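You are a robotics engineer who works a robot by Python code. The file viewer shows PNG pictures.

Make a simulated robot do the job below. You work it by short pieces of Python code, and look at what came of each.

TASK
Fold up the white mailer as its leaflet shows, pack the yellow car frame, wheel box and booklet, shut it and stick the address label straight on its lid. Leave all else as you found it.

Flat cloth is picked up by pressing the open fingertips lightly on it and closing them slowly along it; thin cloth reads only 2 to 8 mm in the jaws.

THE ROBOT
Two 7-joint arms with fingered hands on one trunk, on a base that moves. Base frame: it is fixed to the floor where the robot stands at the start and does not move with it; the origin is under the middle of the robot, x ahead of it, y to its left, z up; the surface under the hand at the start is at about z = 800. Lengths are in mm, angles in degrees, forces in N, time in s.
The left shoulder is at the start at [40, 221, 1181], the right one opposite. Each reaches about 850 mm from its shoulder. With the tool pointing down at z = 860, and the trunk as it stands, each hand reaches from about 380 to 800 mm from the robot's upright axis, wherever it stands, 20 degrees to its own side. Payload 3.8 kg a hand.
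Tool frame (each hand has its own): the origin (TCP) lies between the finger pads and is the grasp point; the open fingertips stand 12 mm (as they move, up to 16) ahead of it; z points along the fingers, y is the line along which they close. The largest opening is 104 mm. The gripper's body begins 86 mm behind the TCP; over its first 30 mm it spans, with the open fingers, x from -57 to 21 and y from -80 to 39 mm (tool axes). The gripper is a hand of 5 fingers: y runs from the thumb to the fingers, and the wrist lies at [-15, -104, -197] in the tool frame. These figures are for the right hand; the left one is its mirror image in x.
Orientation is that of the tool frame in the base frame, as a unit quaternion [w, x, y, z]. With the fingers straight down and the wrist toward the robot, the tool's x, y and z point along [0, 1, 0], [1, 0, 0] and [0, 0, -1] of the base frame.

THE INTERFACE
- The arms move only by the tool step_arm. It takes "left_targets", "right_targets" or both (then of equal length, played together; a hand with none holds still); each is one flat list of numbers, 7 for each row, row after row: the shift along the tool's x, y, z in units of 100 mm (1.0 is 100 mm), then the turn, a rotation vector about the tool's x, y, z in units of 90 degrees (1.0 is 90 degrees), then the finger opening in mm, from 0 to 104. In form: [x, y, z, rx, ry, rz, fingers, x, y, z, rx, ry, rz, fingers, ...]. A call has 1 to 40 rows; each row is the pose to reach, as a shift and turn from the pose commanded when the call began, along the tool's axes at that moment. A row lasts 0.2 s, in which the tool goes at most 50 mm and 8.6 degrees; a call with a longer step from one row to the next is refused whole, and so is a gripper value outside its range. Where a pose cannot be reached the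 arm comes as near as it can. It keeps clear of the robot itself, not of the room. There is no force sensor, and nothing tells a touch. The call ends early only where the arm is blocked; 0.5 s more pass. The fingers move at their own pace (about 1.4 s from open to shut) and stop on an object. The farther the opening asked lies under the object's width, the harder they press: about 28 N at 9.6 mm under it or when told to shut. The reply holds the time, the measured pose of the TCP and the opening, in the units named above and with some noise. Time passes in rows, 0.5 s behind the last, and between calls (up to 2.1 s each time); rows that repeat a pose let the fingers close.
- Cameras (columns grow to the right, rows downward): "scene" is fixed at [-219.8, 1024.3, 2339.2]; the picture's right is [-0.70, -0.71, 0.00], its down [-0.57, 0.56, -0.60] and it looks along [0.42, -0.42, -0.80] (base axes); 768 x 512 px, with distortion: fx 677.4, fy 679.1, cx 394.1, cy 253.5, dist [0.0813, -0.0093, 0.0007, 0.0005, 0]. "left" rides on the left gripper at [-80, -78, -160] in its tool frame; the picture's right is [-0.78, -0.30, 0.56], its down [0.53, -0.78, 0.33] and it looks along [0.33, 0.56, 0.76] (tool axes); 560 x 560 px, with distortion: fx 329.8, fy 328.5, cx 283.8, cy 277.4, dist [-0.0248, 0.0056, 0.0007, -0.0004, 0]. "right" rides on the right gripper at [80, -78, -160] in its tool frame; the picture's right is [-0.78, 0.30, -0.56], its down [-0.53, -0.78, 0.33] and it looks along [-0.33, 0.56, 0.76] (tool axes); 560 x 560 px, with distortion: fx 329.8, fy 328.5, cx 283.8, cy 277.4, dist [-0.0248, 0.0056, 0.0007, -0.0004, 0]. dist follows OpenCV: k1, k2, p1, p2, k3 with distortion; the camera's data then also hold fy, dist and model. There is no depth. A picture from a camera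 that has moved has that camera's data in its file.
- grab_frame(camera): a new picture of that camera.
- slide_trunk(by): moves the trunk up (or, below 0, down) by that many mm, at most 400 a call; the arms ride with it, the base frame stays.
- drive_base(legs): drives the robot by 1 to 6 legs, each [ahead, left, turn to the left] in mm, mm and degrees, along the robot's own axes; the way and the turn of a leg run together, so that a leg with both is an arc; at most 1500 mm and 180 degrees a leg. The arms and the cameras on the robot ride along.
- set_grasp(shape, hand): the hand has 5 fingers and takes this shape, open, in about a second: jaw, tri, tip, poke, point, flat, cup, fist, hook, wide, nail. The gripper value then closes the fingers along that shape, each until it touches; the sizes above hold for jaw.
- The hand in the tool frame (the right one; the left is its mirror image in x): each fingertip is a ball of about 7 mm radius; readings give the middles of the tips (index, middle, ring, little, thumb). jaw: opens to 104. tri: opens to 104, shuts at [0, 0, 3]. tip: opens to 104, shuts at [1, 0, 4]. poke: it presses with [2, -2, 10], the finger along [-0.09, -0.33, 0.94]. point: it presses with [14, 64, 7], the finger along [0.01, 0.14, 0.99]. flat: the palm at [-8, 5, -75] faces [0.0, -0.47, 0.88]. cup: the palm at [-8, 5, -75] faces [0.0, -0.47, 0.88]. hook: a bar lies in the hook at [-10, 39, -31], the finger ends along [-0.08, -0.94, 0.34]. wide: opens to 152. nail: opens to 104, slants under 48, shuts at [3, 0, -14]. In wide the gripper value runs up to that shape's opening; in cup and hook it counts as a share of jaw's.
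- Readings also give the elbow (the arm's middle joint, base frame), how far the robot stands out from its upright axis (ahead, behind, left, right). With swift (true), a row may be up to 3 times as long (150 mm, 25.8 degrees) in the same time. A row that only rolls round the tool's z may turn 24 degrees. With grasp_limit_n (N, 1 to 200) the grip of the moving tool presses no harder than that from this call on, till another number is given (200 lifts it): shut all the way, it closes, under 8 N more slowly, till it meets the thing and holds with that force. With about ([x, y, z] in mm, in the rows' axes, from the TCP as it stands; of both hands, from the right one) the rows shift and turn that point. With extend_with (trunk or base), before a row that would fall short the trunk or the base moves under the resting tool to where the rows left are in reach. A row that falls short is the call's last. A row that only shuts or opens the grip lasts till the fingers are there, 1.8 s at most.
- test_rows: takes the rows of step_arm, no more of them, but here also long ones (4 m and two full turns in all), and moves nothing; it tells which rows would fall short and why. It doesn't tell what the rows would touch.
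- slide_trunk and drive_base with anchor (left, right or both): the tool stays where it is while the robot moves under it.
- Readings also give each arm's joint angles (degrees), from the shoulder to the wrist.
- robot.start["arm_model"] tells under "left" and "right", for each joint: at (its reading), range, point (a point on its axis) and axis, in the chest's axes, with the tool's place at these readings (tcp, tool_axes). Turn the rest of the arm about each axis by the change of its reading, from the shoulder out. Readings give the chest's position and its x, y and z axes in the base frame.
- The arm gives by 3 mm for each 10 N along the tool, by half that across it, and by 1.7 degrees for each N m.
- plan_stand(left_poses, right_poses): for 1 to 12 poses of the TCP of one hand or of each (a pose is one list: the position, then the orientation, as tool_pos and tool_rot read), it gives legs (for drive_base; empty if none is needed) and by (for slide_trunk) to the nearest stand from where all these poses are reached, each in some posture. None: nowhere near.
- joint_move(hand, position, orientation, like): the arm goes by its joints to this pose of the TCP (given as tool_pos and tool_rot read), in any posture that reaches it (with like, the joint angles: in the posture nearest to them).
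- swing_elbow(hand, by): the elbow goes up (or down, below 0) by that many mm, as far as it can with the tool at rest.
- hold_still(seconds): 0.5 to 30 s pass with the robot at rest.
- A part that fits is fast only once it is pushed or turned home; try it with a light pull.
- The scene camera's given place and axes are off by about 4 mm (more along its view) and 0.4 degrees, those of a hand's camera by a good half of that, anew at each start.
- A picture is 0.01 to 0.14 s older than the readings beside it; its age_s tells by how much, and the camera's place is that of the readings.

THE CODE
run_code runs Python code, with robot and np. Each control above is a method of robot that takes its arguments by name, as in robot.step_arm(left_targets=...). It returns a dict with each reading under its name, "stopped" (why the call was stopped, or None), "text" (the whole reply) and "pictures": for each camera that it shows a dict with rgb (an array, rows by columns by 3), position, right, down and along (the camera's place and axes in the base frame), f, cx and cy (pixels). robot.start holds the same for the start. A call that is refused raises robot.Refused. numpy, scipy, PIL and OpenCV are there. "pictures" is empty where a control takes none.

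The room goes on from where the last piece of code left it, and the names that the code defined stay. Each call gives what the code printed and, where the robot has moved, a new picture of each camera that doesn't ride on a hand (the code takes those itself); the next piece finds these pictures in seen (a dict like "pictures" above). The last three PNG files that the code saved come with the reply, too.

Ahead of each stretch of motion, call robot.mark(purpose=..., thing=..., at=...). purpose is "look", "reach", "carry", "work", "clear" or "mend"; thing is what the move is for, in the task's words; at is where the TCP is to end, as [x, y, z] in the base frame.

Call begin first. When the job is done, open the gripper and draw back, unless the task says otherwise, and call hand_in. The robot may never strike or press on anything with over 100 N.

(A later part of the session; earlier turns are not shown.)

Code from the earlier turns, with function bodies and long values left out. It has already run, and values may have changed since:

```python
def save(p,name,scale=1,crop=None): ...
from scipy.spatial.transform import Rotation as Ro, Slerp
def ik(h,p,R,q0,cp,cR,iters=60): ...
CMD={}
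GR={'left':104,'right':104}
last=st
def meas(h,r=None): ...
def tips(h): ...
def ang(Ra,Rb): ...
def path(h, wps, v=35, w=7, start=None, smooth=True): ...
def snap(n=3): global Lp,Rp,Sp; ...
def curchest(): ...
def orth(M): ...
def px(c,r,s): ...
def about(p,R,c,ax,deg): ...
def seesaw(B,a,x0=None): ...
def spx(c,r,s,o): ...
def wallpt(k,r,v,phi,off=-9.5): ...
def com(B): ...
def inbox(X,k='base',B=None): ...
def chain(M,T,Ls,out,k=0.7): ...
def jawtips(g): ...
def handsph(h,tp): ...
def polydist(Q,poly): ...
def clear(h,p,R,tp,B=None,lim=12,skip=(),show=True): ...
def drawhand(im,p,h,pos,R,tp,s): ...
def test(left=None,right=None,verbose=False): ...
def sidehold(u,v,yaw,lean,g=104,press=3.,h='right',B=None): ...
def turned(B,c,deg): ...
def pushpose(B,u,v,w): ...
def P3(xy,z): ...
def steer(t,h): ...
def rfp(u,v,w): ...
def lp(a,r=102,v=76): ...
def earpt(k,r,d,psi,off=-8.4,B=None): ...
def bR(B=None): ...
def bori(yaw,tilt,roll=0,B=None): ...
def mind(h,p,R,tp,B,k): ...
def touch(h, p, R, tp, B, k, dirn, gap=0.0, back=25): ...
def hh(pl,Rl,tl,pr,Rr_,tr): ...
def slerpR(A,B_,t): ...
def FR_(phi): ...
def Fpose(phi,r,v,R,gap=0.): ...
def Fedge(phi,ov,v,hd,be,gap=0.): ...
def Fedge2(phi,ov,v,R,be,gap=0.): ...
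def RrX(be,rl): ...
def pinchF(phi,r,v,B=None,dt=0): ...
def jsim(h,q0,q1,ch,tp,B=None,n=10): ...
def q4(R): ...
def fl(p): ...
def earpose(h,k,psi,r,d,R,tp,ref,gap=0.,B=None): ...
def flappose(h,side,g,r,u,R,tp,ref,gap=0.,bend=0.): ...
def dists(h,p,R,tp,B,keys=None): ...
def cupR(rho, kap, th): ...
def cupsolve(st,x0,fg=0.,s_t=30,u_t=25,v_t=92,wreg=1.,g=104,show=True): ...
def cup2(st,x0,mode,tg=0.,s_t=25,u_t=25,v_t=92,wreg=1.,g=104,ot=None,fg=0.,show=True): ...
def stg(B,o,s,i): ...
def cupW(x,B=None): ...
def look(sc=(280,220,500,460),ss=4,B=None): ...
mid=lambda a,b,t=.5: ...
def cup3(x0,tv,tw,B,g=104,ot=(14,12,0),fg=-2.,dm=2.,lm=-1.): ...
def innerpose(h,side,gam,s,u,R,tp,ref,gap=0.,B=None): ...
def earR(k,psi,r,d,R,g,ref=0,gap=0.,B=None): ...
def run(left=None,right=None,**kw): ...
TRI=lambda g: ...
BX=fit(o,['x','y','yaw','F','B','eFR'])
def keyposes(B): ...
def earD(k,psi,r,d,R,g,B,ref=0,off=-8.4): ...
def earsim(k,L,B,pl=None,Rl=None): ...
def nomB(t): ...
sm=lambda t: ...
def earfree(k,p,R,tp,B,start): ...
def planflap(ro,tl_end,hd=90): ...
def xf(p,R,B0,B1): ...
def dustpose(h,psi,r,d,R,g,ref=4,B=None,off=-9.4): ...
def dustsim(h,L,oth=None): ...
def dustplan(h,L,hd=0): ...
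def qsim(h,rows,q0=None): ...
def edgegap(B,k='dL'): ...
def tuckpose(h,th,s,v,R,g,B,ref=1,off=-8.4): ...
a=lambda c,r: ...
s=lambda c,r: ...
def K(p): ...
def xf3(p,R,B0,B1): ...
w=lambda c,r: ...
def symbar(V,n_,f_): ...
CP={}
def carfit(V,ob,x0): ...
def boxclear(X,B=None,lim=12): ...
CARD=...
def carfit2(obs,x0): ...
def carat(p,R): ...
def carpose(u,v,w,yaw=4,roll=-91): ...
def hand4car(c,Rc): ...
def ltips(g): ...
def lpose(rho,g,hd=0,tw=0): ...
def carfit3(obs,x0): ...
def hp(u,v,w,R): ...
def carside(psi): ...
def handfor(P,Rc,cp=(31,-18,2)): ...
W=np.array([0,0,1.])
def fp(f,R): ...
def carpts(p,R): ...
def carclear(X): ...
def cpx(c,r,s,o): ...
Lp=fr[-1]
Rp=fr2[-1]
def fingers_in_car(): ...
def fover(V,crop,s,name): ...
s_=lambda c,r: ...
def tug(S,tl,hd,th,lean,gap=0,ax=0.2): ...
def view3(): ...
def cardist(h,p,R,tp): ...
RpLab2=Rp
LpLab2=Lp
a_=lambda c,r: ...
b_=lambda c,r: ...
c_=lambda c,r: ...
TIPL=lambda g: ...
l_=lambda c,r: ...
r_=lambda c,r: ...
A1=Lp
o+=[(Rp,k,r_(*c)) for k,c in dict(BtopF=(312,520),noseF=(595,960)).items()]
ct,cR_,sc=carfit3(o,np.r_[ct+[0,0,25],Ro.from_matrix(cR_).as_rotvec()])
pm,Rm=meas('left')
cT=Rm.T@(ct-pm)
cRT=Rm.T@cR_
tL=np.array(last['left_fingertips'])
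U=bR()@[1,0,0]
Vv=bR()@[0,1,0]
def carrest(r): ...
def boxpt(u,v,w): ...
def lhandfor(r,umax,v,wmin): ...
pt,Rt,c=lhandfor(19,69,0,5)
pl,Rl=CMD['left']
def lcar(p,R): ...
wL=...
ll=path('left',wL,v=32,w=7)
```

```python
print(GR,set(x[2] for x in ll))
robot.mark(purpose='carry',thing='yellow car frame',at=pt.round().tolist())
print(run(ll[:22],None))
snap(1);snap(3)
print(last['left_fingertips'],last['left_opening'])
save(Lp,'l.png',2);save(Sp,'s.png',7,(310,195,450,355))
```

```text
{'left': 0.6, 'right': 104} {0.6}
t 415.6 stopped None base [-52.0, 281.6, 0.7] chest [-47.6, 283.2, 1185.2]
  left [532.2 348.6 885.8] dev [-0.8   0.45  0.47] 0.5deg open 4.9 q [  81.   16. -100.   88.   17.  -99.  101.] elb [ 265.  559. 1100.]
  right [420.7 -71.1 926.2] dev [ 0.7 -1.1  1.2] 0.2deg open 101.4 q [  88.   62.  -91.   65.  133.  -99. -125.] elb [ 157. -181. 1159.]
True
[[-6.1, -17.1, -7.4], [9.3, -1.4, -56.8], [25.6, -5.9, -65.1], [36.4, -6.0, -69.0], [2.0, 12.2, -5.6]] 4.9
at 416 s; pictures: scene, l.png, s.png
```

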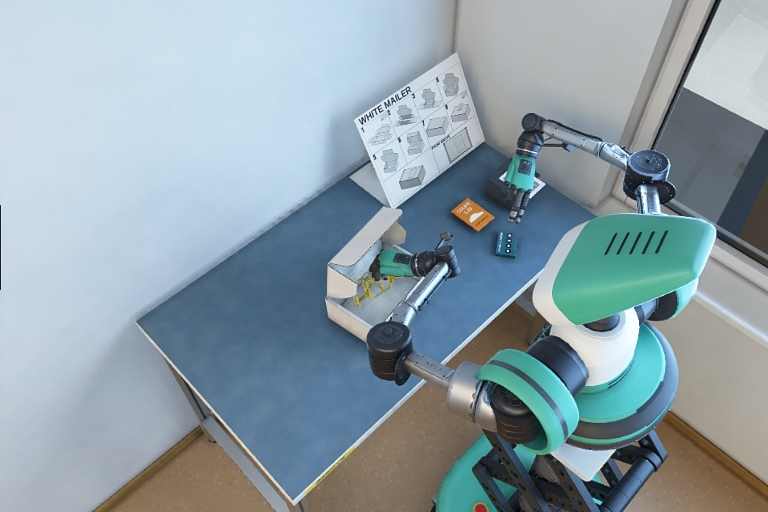

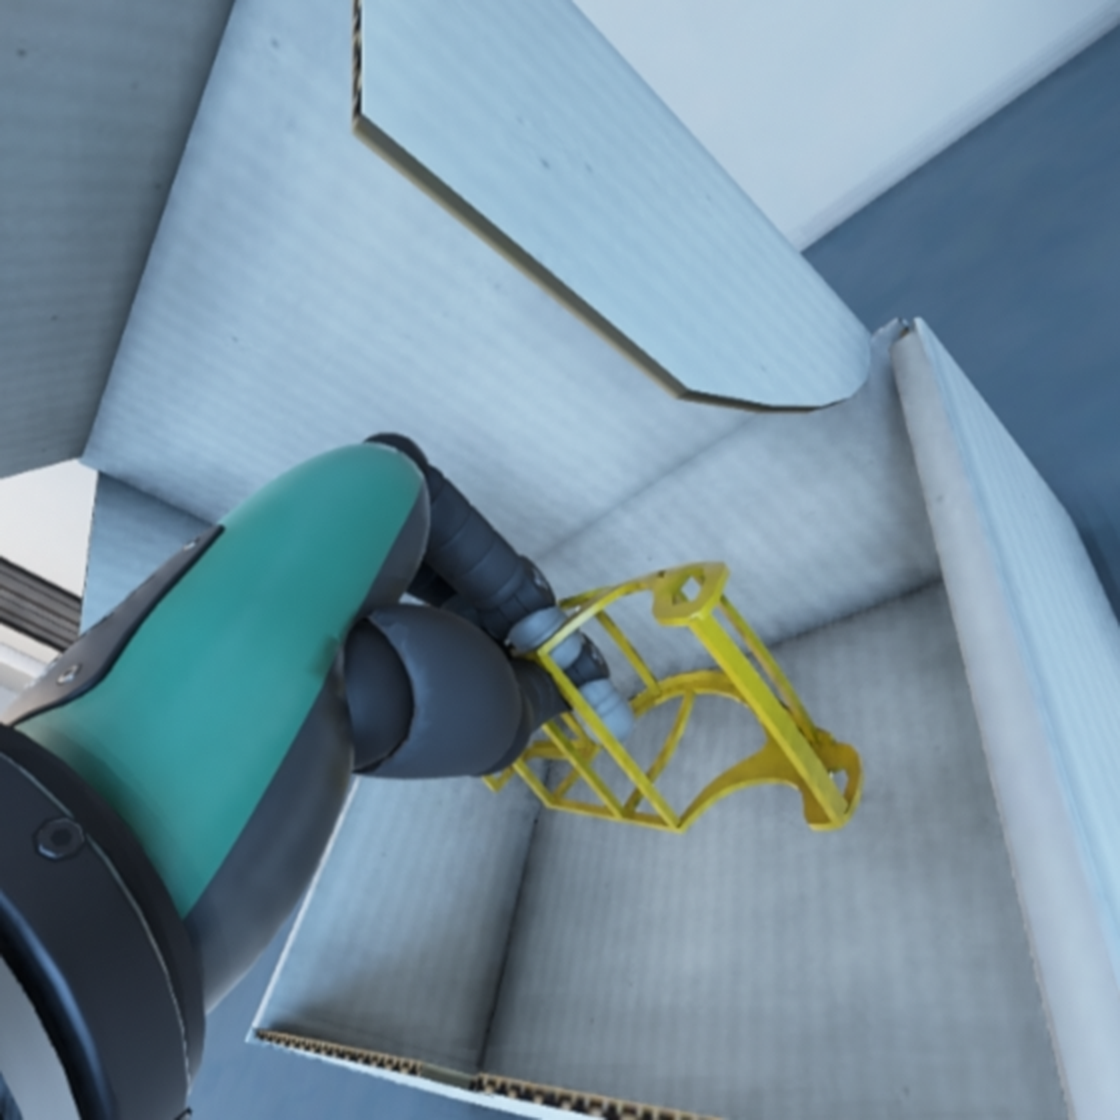

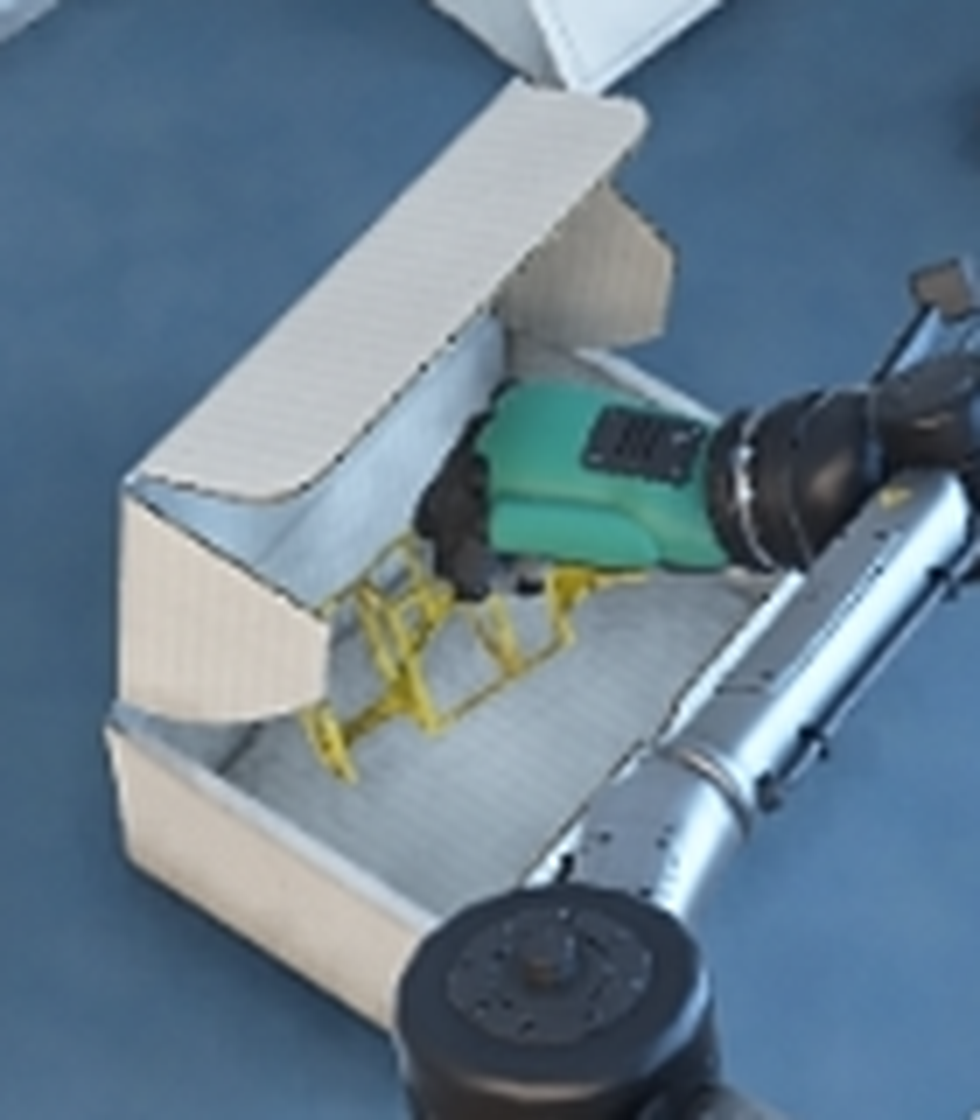

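```python
save(Lp,'l.png',6,(230,260,450,430))
l_=lambda c,r:cpx(c,r,2,(0,0));s_=lambda c,r:cpx(c,r,7,(310,195))
o=[(Lp,k,l_(*c)) for k,c in dict(sillRF=(543,652),sillR=(680,827),Bbot=(622,815),sillF=(550,805),noseN=(494,788),tailF=(697,620),tailN=(840,820),Btop=(692,688)).items()]
o+=[(Sp,k,s_(*c)) for k,c in dict(sillR=(570,640),Bbot=(515,672),sillF=(432,730),noseN=(350,778),sillFF=(365,590)).items()]
pm,Rm=meas('left')
ct,cR_,sc=carfit3(o,np.r_[pm+Rm@cT,Ro.from_matrix(Rm@cRT).as_rotvec()])
print(inbox(ct),bR().T@cR_)
for k in CP: print(k,inbox(cR_@(CP[k]*sc)+ct).round(),end='; ')
print('\ntips in car',(tips('left')-ct)@cR_)
print(ang(Rm.T@cR_,cRT),Rm.T@cR_,Rm.T@(ct-pm),cT)
```

```text
res [ 1.  -1.5  1.2 -2.2 -1.7 -1.9 -0.3  0.3  2.8  0.8 -0.7 -0.3  1.5  2.7 -4.2  1.4 -1.1 -0.2 -0.7  0.  -0.2  0.3 -0.3  0.2  3.5  2.5] scale 0.999
[ 1.95 -3.65 80.34] [[ 0.32 -0.24  0.92]
 [-0.08 -0.97 -0.22]
 [ 0.94  0.   -0.33]]
rrN [ 27. -42.  50.]; rrF [ 39. -44.  84.]; bootN [  7. -62.  50.]; bootF [ 22. -66.  93.]; frN [35. -9. 50.]; frF [48. -6. 83.]; sillR [-13. -26.  51.]; Bbot [-7. -1. 52.]; sillF [ 2. 37. 50.]; Btop [ 32. -18.  47.]; front [30. 66. 43.]; sillRF [  7. -31. 109.]; BbotF [ 13.  -6. 108.]; sillFF [ 22.  32. 110.]; BtopF [ 46. -21.  86.]; noseF [ 33.  67. 107.]; tailF [ -2. -78. 107.]; noseN [14. 71. 50.]; tailN [-21. -73.  52.]; 
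tips in car [[  4.85  19.13   6.35]
 [ 51.43  16.82 -21.02]
 [ 53.94   8.22 -37.59]
 [ 56.34   0.7  -45.93]
 [ 22.77  -1.07  20.43]]
13.805361485842012 [[-0.04 -0.83 -0.56]
 [ 0.67 -0.44  0.6 ]
 [-0.74 -0.35  0.57]] [ 13.48 -15.75  -0.71] [ 16.42 -16.84   4.03]
at 416 s; pictures: l.png
```

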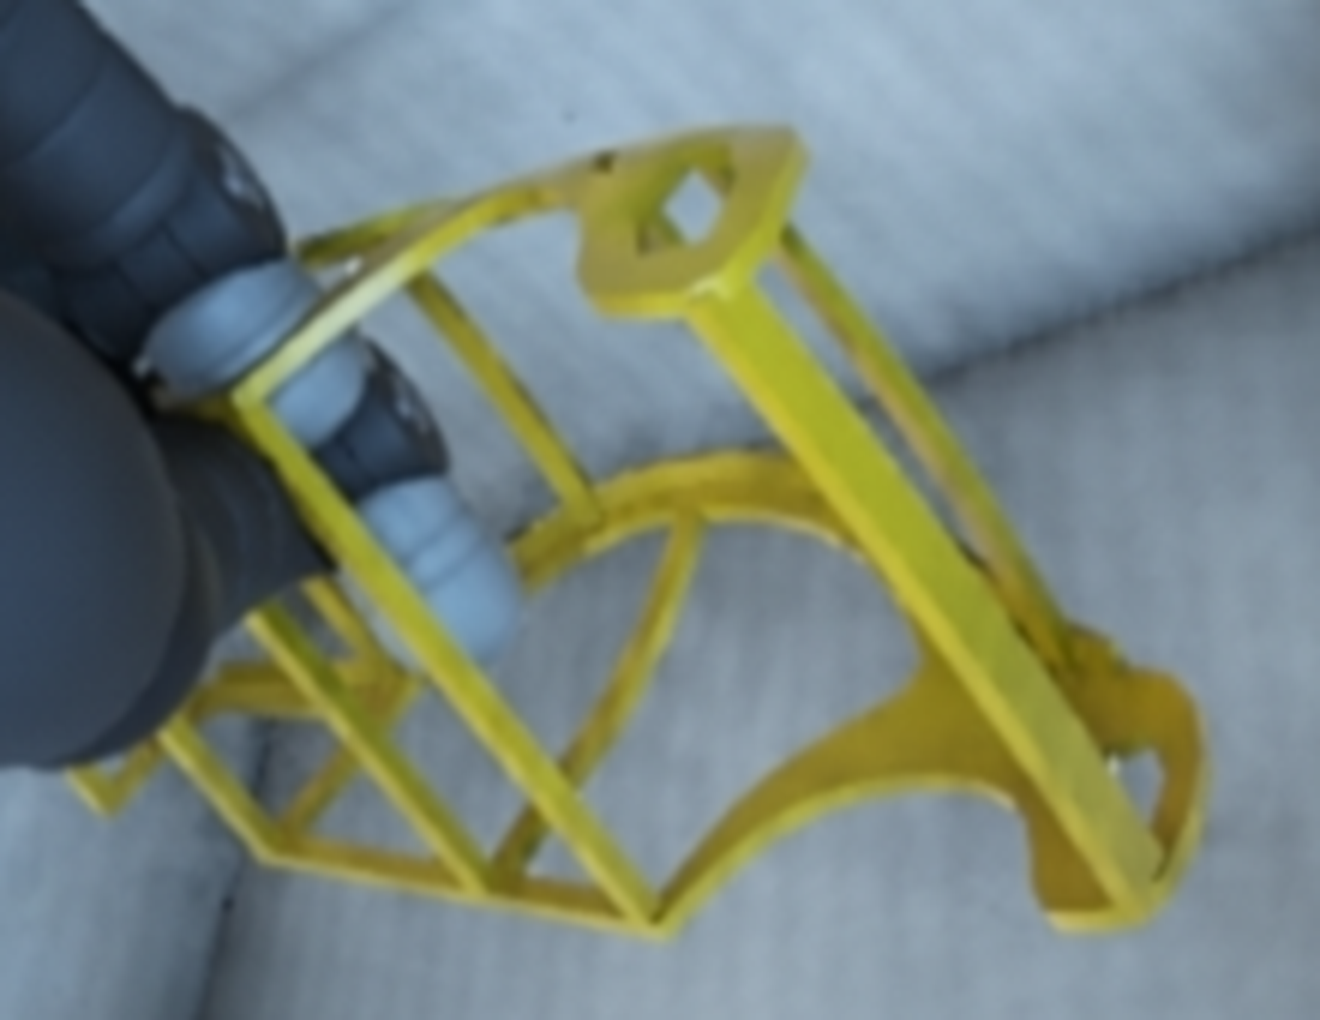

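```python
cT=Rm.T@(ct-pm);cRT=Rm.T@cR_;tL=np.array(last['left_fingertips'])
pt,Rt,c=lhandfor(19,70,0,2)
ll=path('left',[(pt+14*W-5*U,Rt,0.6,14),(pt,Rt,0.6,7)],v=14,w=5)
for x in ll:
    X=lcar(*x[:2]);print(inbox(x[0]).round(),carclear(X),clear('left',x[0],x[1],tL,lim=25,show=False))
print(clear('left',pt,Rt,TIPL(24),lim=25,show=False),qsim('left',ll));ok=test(ll)
print((bR().T@Rt))
```

```text
[ 25. -10.  74.] {} {}
[30. -7. 65.] {'base': 24, 'B': 22} {}
[34. -4. 56.] {'base': 15, 'B': 17} {'lid': ('middle1', 21)}
[36. -4. 49.] {'base': 8, 'B': 15} {'lid': ('middle1', 19)}
[38. -4. 43.] {'base': 2, 'B': 12} {'F': ('flange', 23), 'lid': ('middle1', 18)}
{'base': ('thumb3', 22), 'F': ('flange', 23), 'B': ('index2', 14), 'lid': ('index1', 13)} ('emax 0 mmin 11 dq 6', array([  72.,    6.,  -93.,   68.,   11., -102.,  103.]))
left 5 rows: every row is in reach
[[-0.54  0.79  0.3 ]
 [ 0.83  0.44  0.35]
 [ 0.14  0.44 -0.89]]
at 416 s; pictures: scene
```

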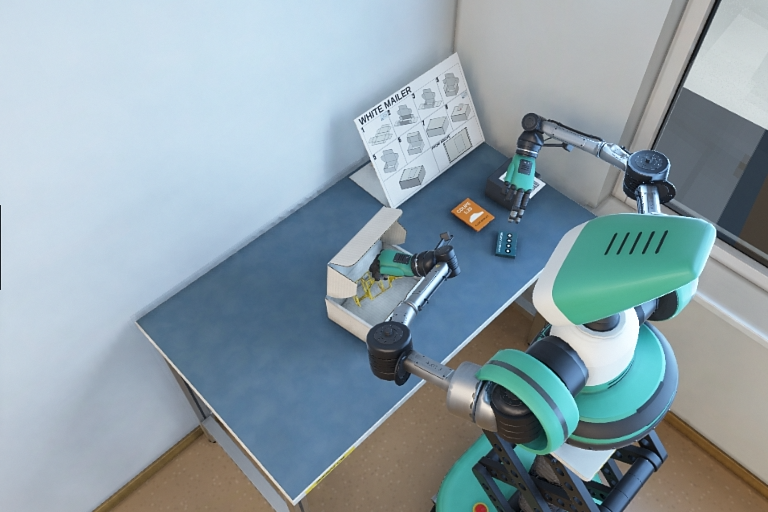

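```python
Rt2=slerpR(CMD['left'][1],Rt,0.5)
X=(CARD@cRT.T+cT)@Rt2.T
pt2=boxpt(69-(X@U).max(),-((X@Vv).max()+(X@Vv).min())/2,2-(X@W).min())
ll=path('left',[(pt2+14*W-5*U,Rt2,0.6,14),(pt2,Rt2,0.6,7)],v=14,w=5)
print(inbox(pt2),clear('left',pt2,Rt2,TIPL(26),lim=25,show=False))
robot.mark(purpose='carry',thing='yellow car frame',at=pt2.round().tolist())
ok=run(ll,None)
robot.mark(purpose='clear',thing='yellow car frame',at=pt2.round().tolist())
if ok: print(run([(pt2,Rt2,g) for g in (5,9,13,17,21,25,25,25)],None))
snap(1);snap(1)
print(last['left_fingertips'],last['left_opening'])
save(Lp,'l.png',4,(200,230,480,470));save(Sp,'s.png',7,(310,195,450,355))
```

```text
[37.12 -7.38 42.97] {'base': ('thumb3', 22), 'F': ('flange', 22), 'B': ('index2', 13), 'lid': ('index1', 13), 'table': ('thumb3', 25)}
t 417.0 stopped None base [-52.0, 281.6, 0.7] chest [-47.5, 283.1, 1185.2]
  left [546.7 356.7 845.5] dev [-1.26  0.66  1.23] 0.3deg open 4.9 q [ 77.  10. -99.  76.  15. -98. 104.] elb [ 260.  530. 1081.]
  right [420.8 -71.1 926. ] dev [ 0.8 -1.1  1. ] 0.2deg open 101.4 q [  88.   62.  -91.   65.  133.  -99. -125.] elb [ 157. -181. 1159.]
t 419.3 stopped None base [-52.0, 281.6, 0.7] chest [-47.5, 283.2, 1185.2]
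  left [548.6 358.1 843.4] dev [ 0.64  2.06 -0.87] 0.4deg open 23.0 q [ 76.  10. -99.  75.  15. -98. 104.] elb [ 263.  531. 1080.]
  right [420.8 -71.  926. ] dev [ 0.8 -1.   1. ] 0.2deg open 101.4 q [  88.   62.  -91.   65.  133.  -99. -125.] elb [ 157. -181. 1159.]
True
[[-0.3, 17.7, 3.1], [9.4, -4.8, -48.1], [24.8, -7.1, -55.6], [35.6, -7.6, -62.1], [-0.4, -19.1, 3.1]] 23.0
at 419 s; pictures: scene, l.png, s.png
```

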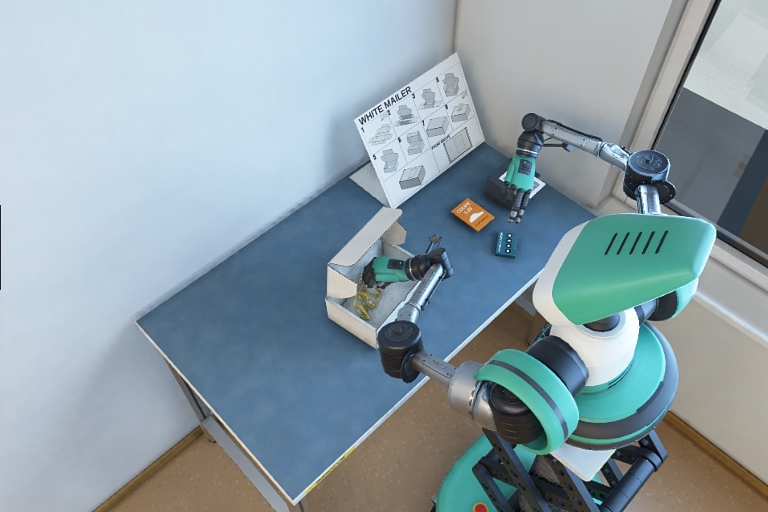

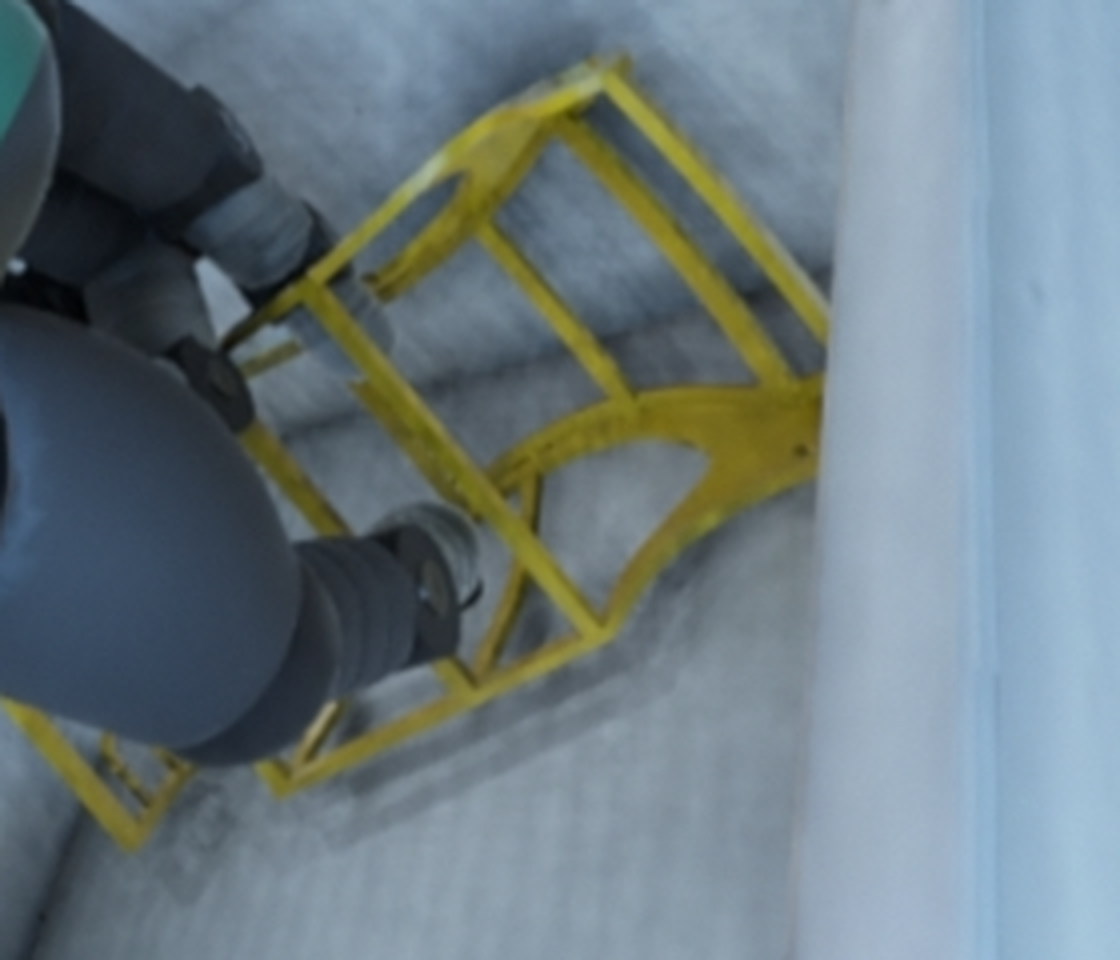

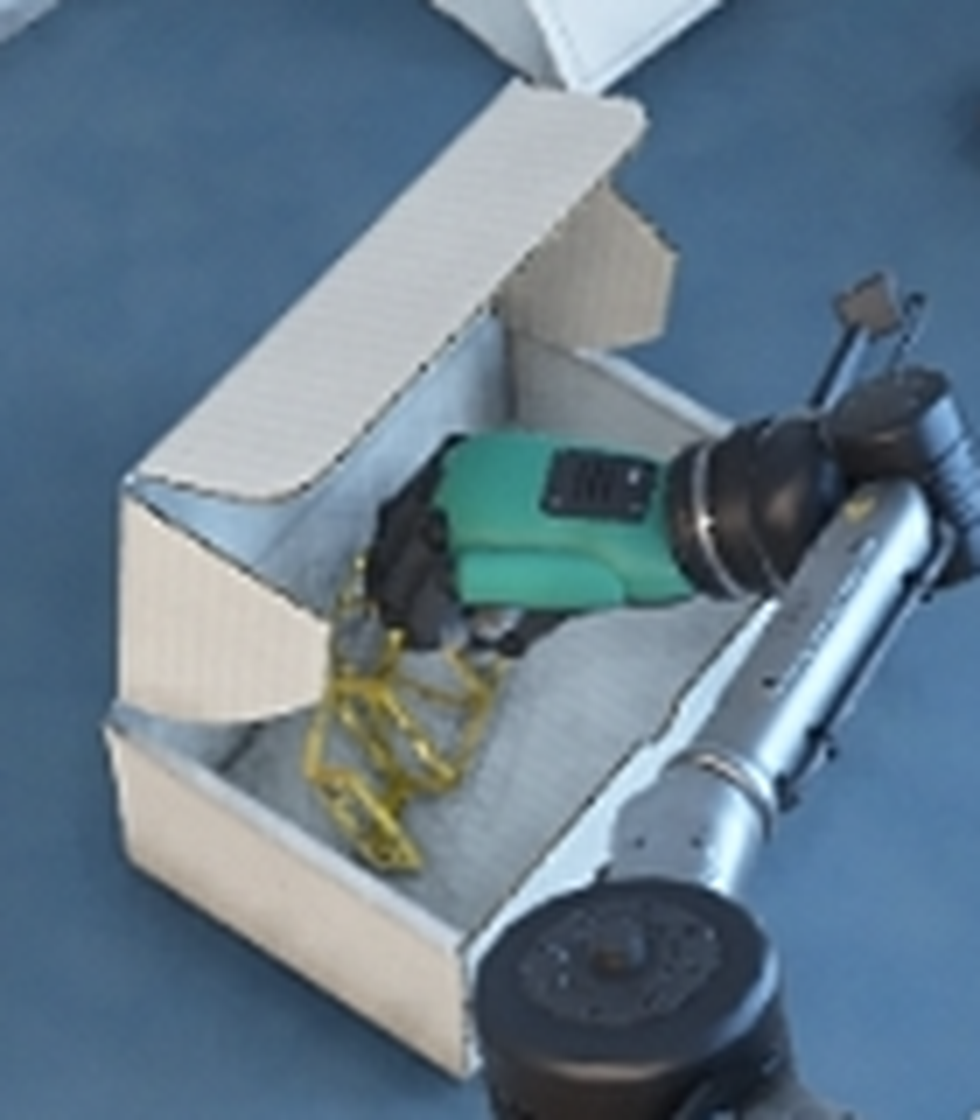

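```python
l_=lambda c,r:cpx(c,r,4,(200,230))
o=[(Lp,k,l_(*c)) for k,c in dict(sillRF=(312,285),sillR=(600,632),Bbot=(475,692),sillF=(282,785),noseN=(132,838),tailF=(603,75),bootF=(562,120),bootN=(780,388),rrF=(483,228),rrN=(625,403),Btop=(532,475)).items()]
o+=[(Sp,k,s_(*c)) for k,c in dict(sillF=(450,780),noseN=(412,865),sillFF=(340,690)).items()]
ct,cR_,sc=carfit3(o,np.r_[ct+12*U-40*W,Ro.from_matrix(cR_).as_rotvec()])
print(inbox(ct),bR().T@cR_)
for k in CP: print(k,inbox(cR_@(CP[k]*sc)+ct).round(),end='; ')
print('\ntips in car',(tips('left')-ct)@cR_)
pm,Rm=meas('left')
P=chain((-9,27,-78),last['left_fingertips'][0],[45,28,15.],[0,1,-.6]);print(((P@Rm.T+pm-ct)@cR_).round())
print([inbox(x).round() for x in tips('left')])
```

```text
res [-0.6 -2.2  1.   0.3 -4.3  0.3  0.6  1.2  3.4 -0.2  0.8 -1.1  2.1  3.3 -1.4 -0.3 -0.4 -1.   1.1 -1.3 -2.   0.3 -0.7  2.  -1.   1.   4.5 -0. ] scale 1.026
[23.21  0.37 37.59] [[ 0.41  0.33  0.85]
 [ 0.13 -0.95  0.3 ]
 [ 0.9  -0.01 -0.43]]
rrN [ 62. -20.   2.]; rrF [ 77. -14.  36.]; bootN [ 57. -48.   3.]; bootF [ 76. -42.  46.]; frN [52. 14.  3.]; frF [64. 24. 35.]; sillR [ 20. -28.   8.]; Bbot [12. -3. 10.]; sillF [-2. 35.  8.]; Btop [54.  4. -0.]; front [ 4. 76. -0.]; sillRF [ 46. -20.  66.]; BbotF [36.  5. 65.]; sillFF [24. 43. 67.]; BtopF [71. 10. 38.]; noseF [14. 79. 65.]; tailF [ 63. -65.  62.]; noseN [-11.  71.   9.]; tailN [ 39. -73.   8.]; 
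tips in car [[ 21.07   9.05  22.61]
 [ 36.68   9.42 -31.96]
 [ 40.63  -4.34 -41.65]
 [ 45.04 -13.85 -48.67]
 [ -7.36  11.25  -0.67]]
[[ 79.  31. -31.]
 [ 59.  17.   7.]
 [ 36.  11.  21.]
 [ 21.   9.  23.]]
[array([54.,  1., 47.]), array([ 14., -13.,  84.]), array([ 3., -3., 92.]), array([-4.,  5., 99.]), array([ 23., -11.,  31.])]
at 419 s; pictures: none, as the robot has not moved
```

```python
pl,Rl=CMD['left']
CARW=CARD@cR_.T+ct
RlK=bori(-90,15,0);pK=boxpt(-45,215,150)
w1=pl+30*W-6*Vv-2*U
ll=path('left',[(w1,Rl,25,10),(w1+45*W-35*U,slerpR(Rl,RlK,.12),25,25),(boxpt(-55,60,170),slerpR(Rl,RlK,.55)),(pK,RlK)],v=34,w=7.5)
for x in ll: print(inbox(x[0]).round(),cardist('left',x[0],x[1],TIPL(24)),clear('left',x[0],x[1],TIPL(24),lim=20,show=False))
print(qsim('left',ll));test(ll)
```

```text
[36. -9. 53.] (9, 'index3') {'B': ('index2', 15), 'lid': ('index1', 13)}
[ 36. -11.  62.] (7, 'index3') {'B': ('index2', 16), 'lid': ('index1', 13)}
[ 35. -13.  72.] (11, 'index3') {'B': ('index2', 18), 'lid': ('index1', 12)}
[ 21. -13.  91.] (24, 'index3') {}
[  6. -13. 111.] (46, 'index3') {}
[ -5.  -6. 123.] (60, 'index3') {}
[-13.   5. 131.] (68, 'index3') {}
[-22.  16. 139.] (77, 'index3') {}
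[-30.  27. 146.] (86, 'index3') {}
[-38.  38. 154.] (95, 'index3') {}
[-47.  49. 162.] (105, 'index3') {}
[-55.  60. 170.] (116, 'index3') {}
[-54.  82. 167.] (112, 'index3') {}
[-52. 104. 164.] (110, 'index3') {}
[-51. 126. 161.] (111, 'index3') {}
[-49. 148. 159.] (117, 'index3') {}
[-48. 171. 156.] (126, 'index3') {}
[-46. 193. 153.] (137, 'index3') {}
[-45. 215. 150.] (152, 'index3') {}
('emax 0 mmin 13 dq 27', array([ 62.,  70., -58.,  89., 128., -71., -75.]))
left 19 rows: every row is in reach
at 419 s; pictures: scene
```

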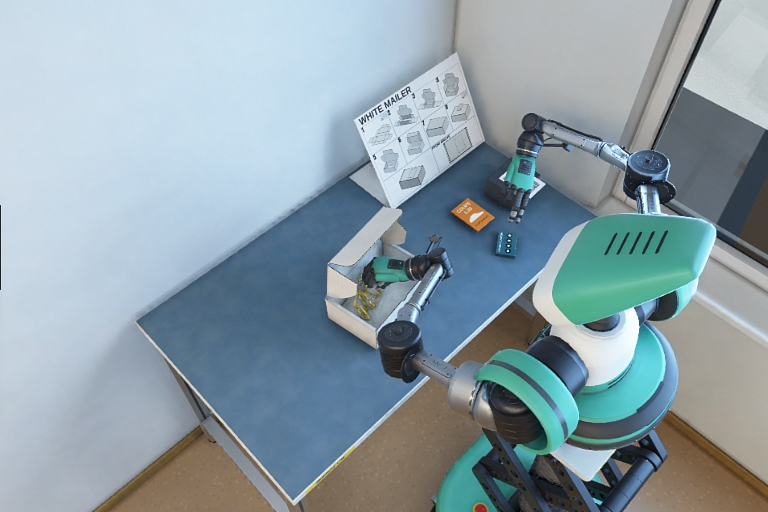

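```python
robot.mark(purpose='clear',thing='yellow car frame',at=pK.round().tolist())
print(run(ll[:5],None)); llrest=ll[5:]
snap(1);snap(3)
save(Lp,'l.png',2);save(Sp,'s.png',7,(310,195,450,355));save(Rp,'r.png',2)
```

```text
t 420.8 stopped None base [-52.0, 281.7, 0.7] chest [-49.5, 282.8, 1186.5]
  left [518.6 347.3 913.1] dev [0.82 2.18 0.86] 0.3deg open 23.4 q [ 83.  20. -98.  96.  18. -99.  97.] elb [ 263.  579. 1116.]
  right [420.5 -70.8 926. ] dev [ 0.5 -0.8  1. ] 0.2deg open 101.4 q [  88.   62.  -91.   65.  133.  -98. -125.] elb [ 157. -177. 1159.]
True
at 421 s; pictures: scene, l.png, s.png, r.png
```

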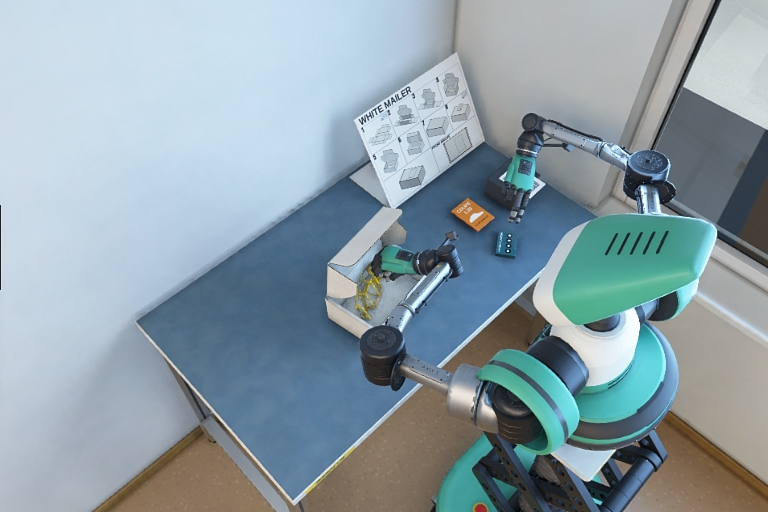

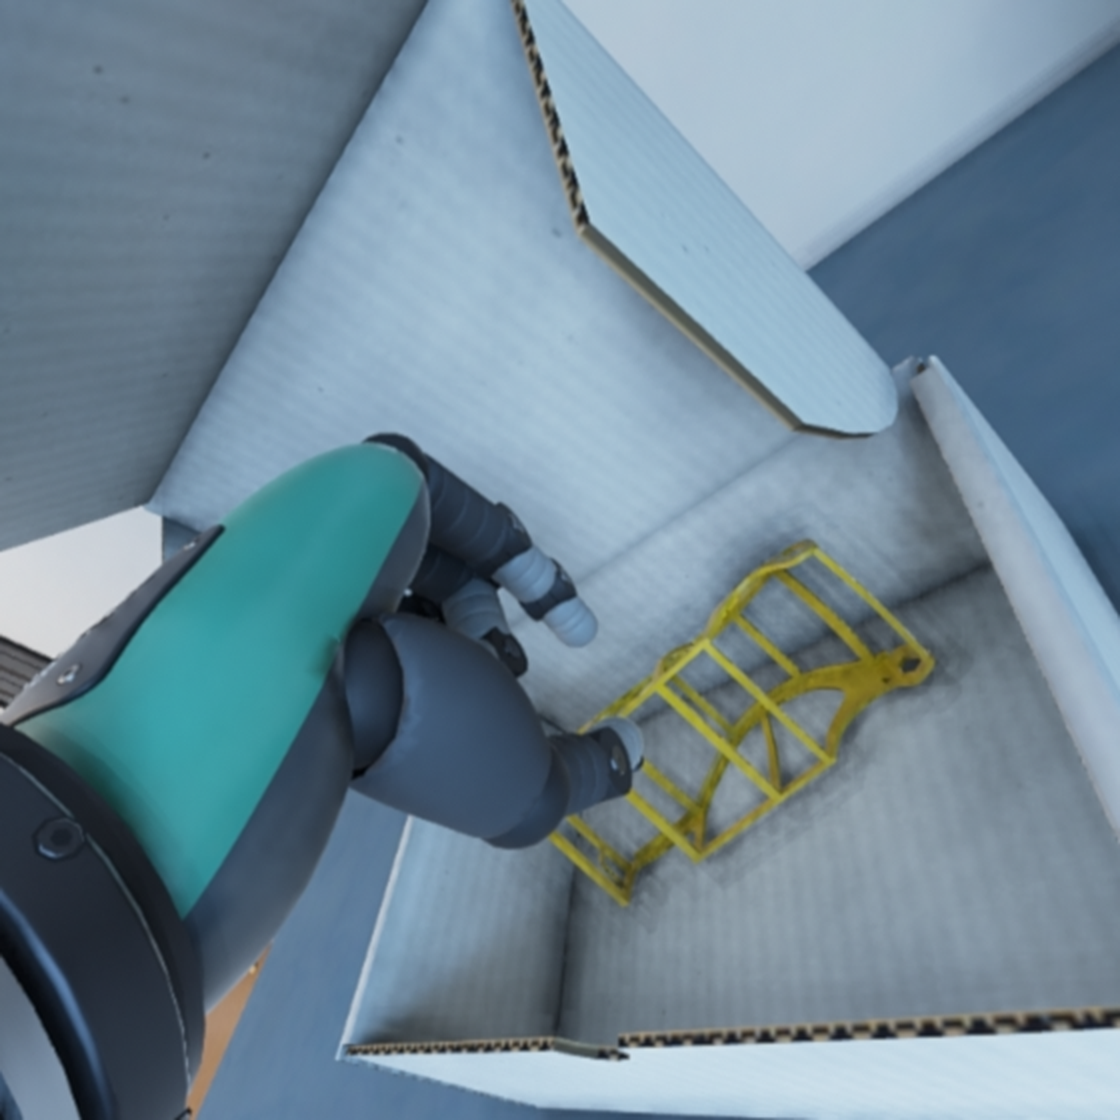

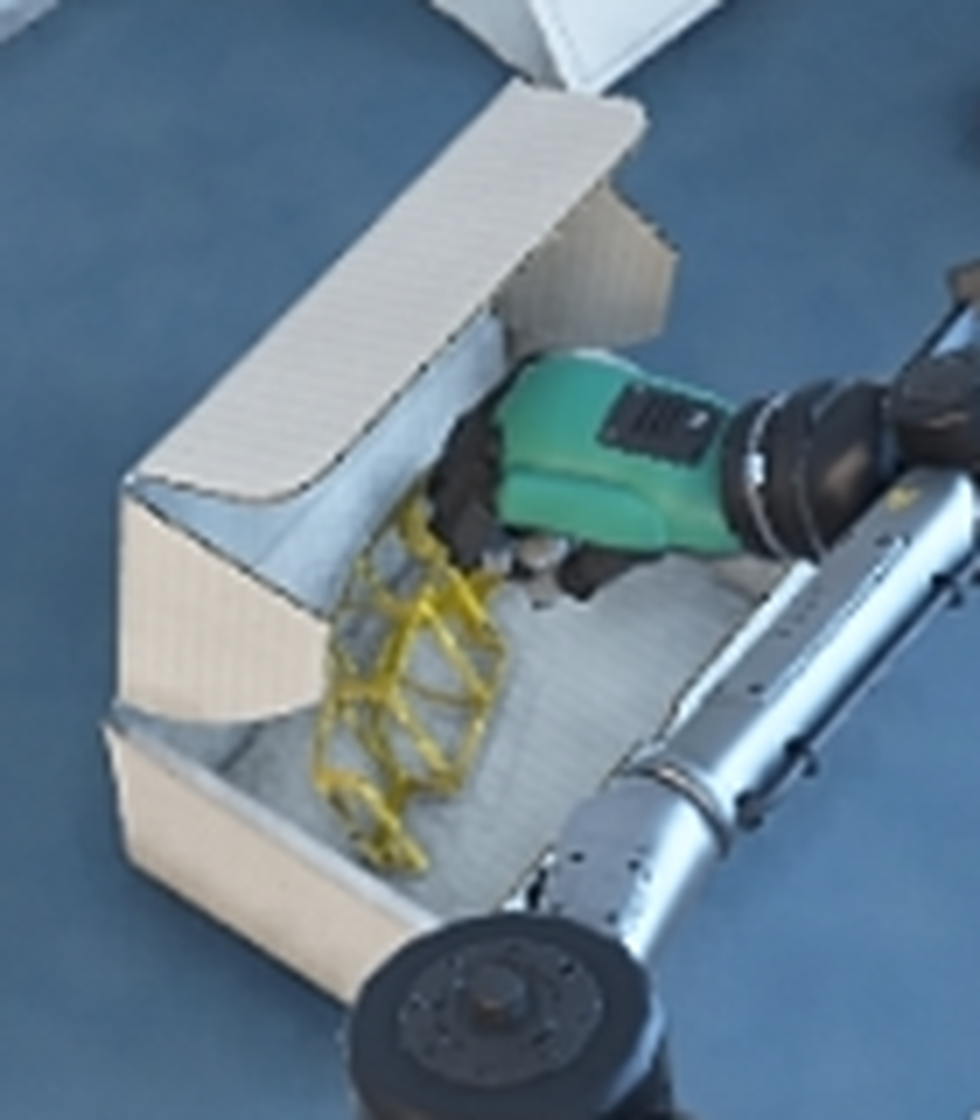

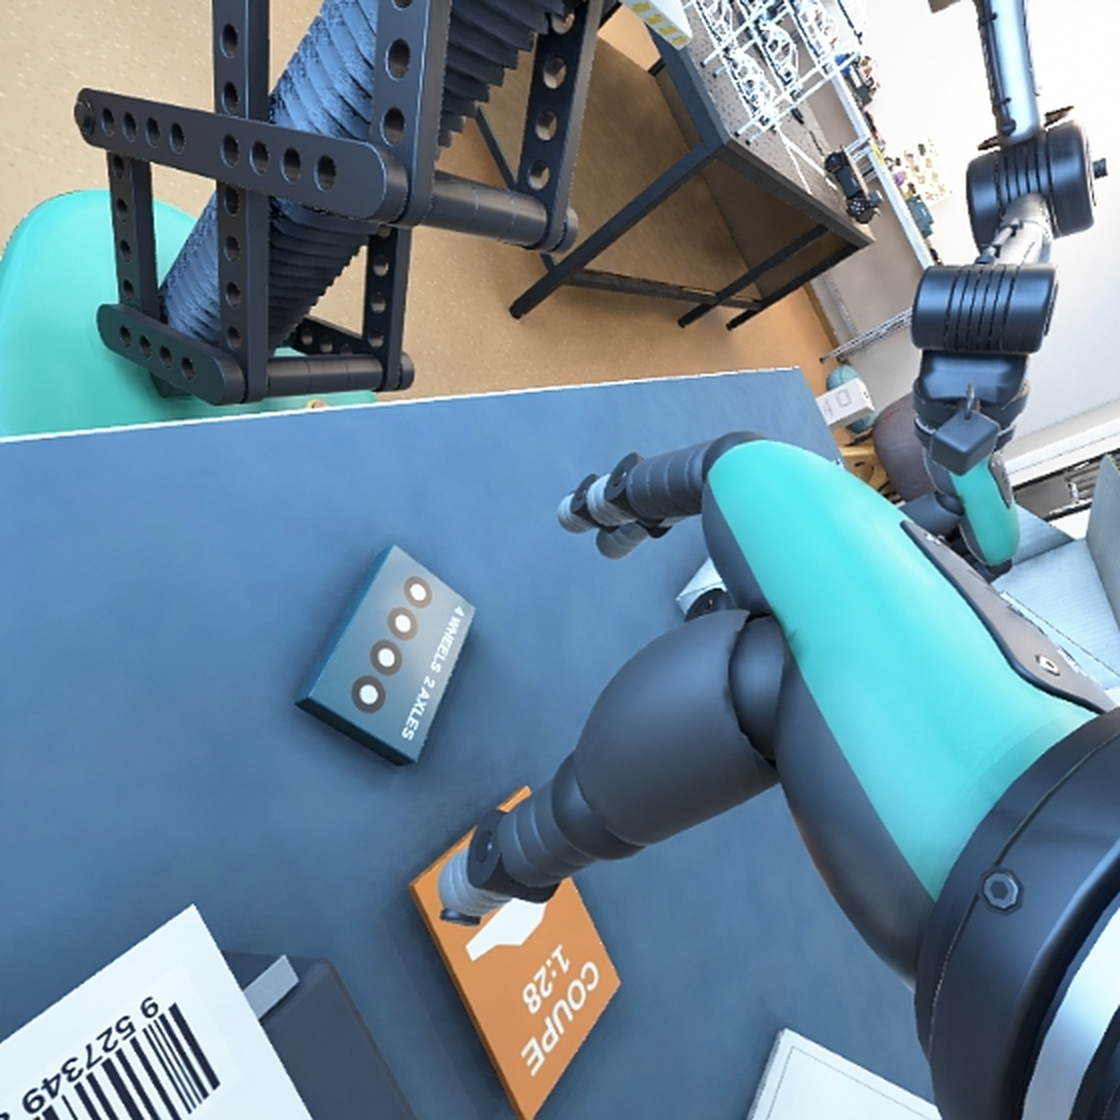

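```python
save(RpLab2,'a.png',9,(135,260,255,395));save(RpLab2,'b.png',7,(190,380,325,560));save(LpLab2,'c.png',9,(255,230,345,320))
```

```text
at 421 s; pictures: a.png, b.png, c.png
```

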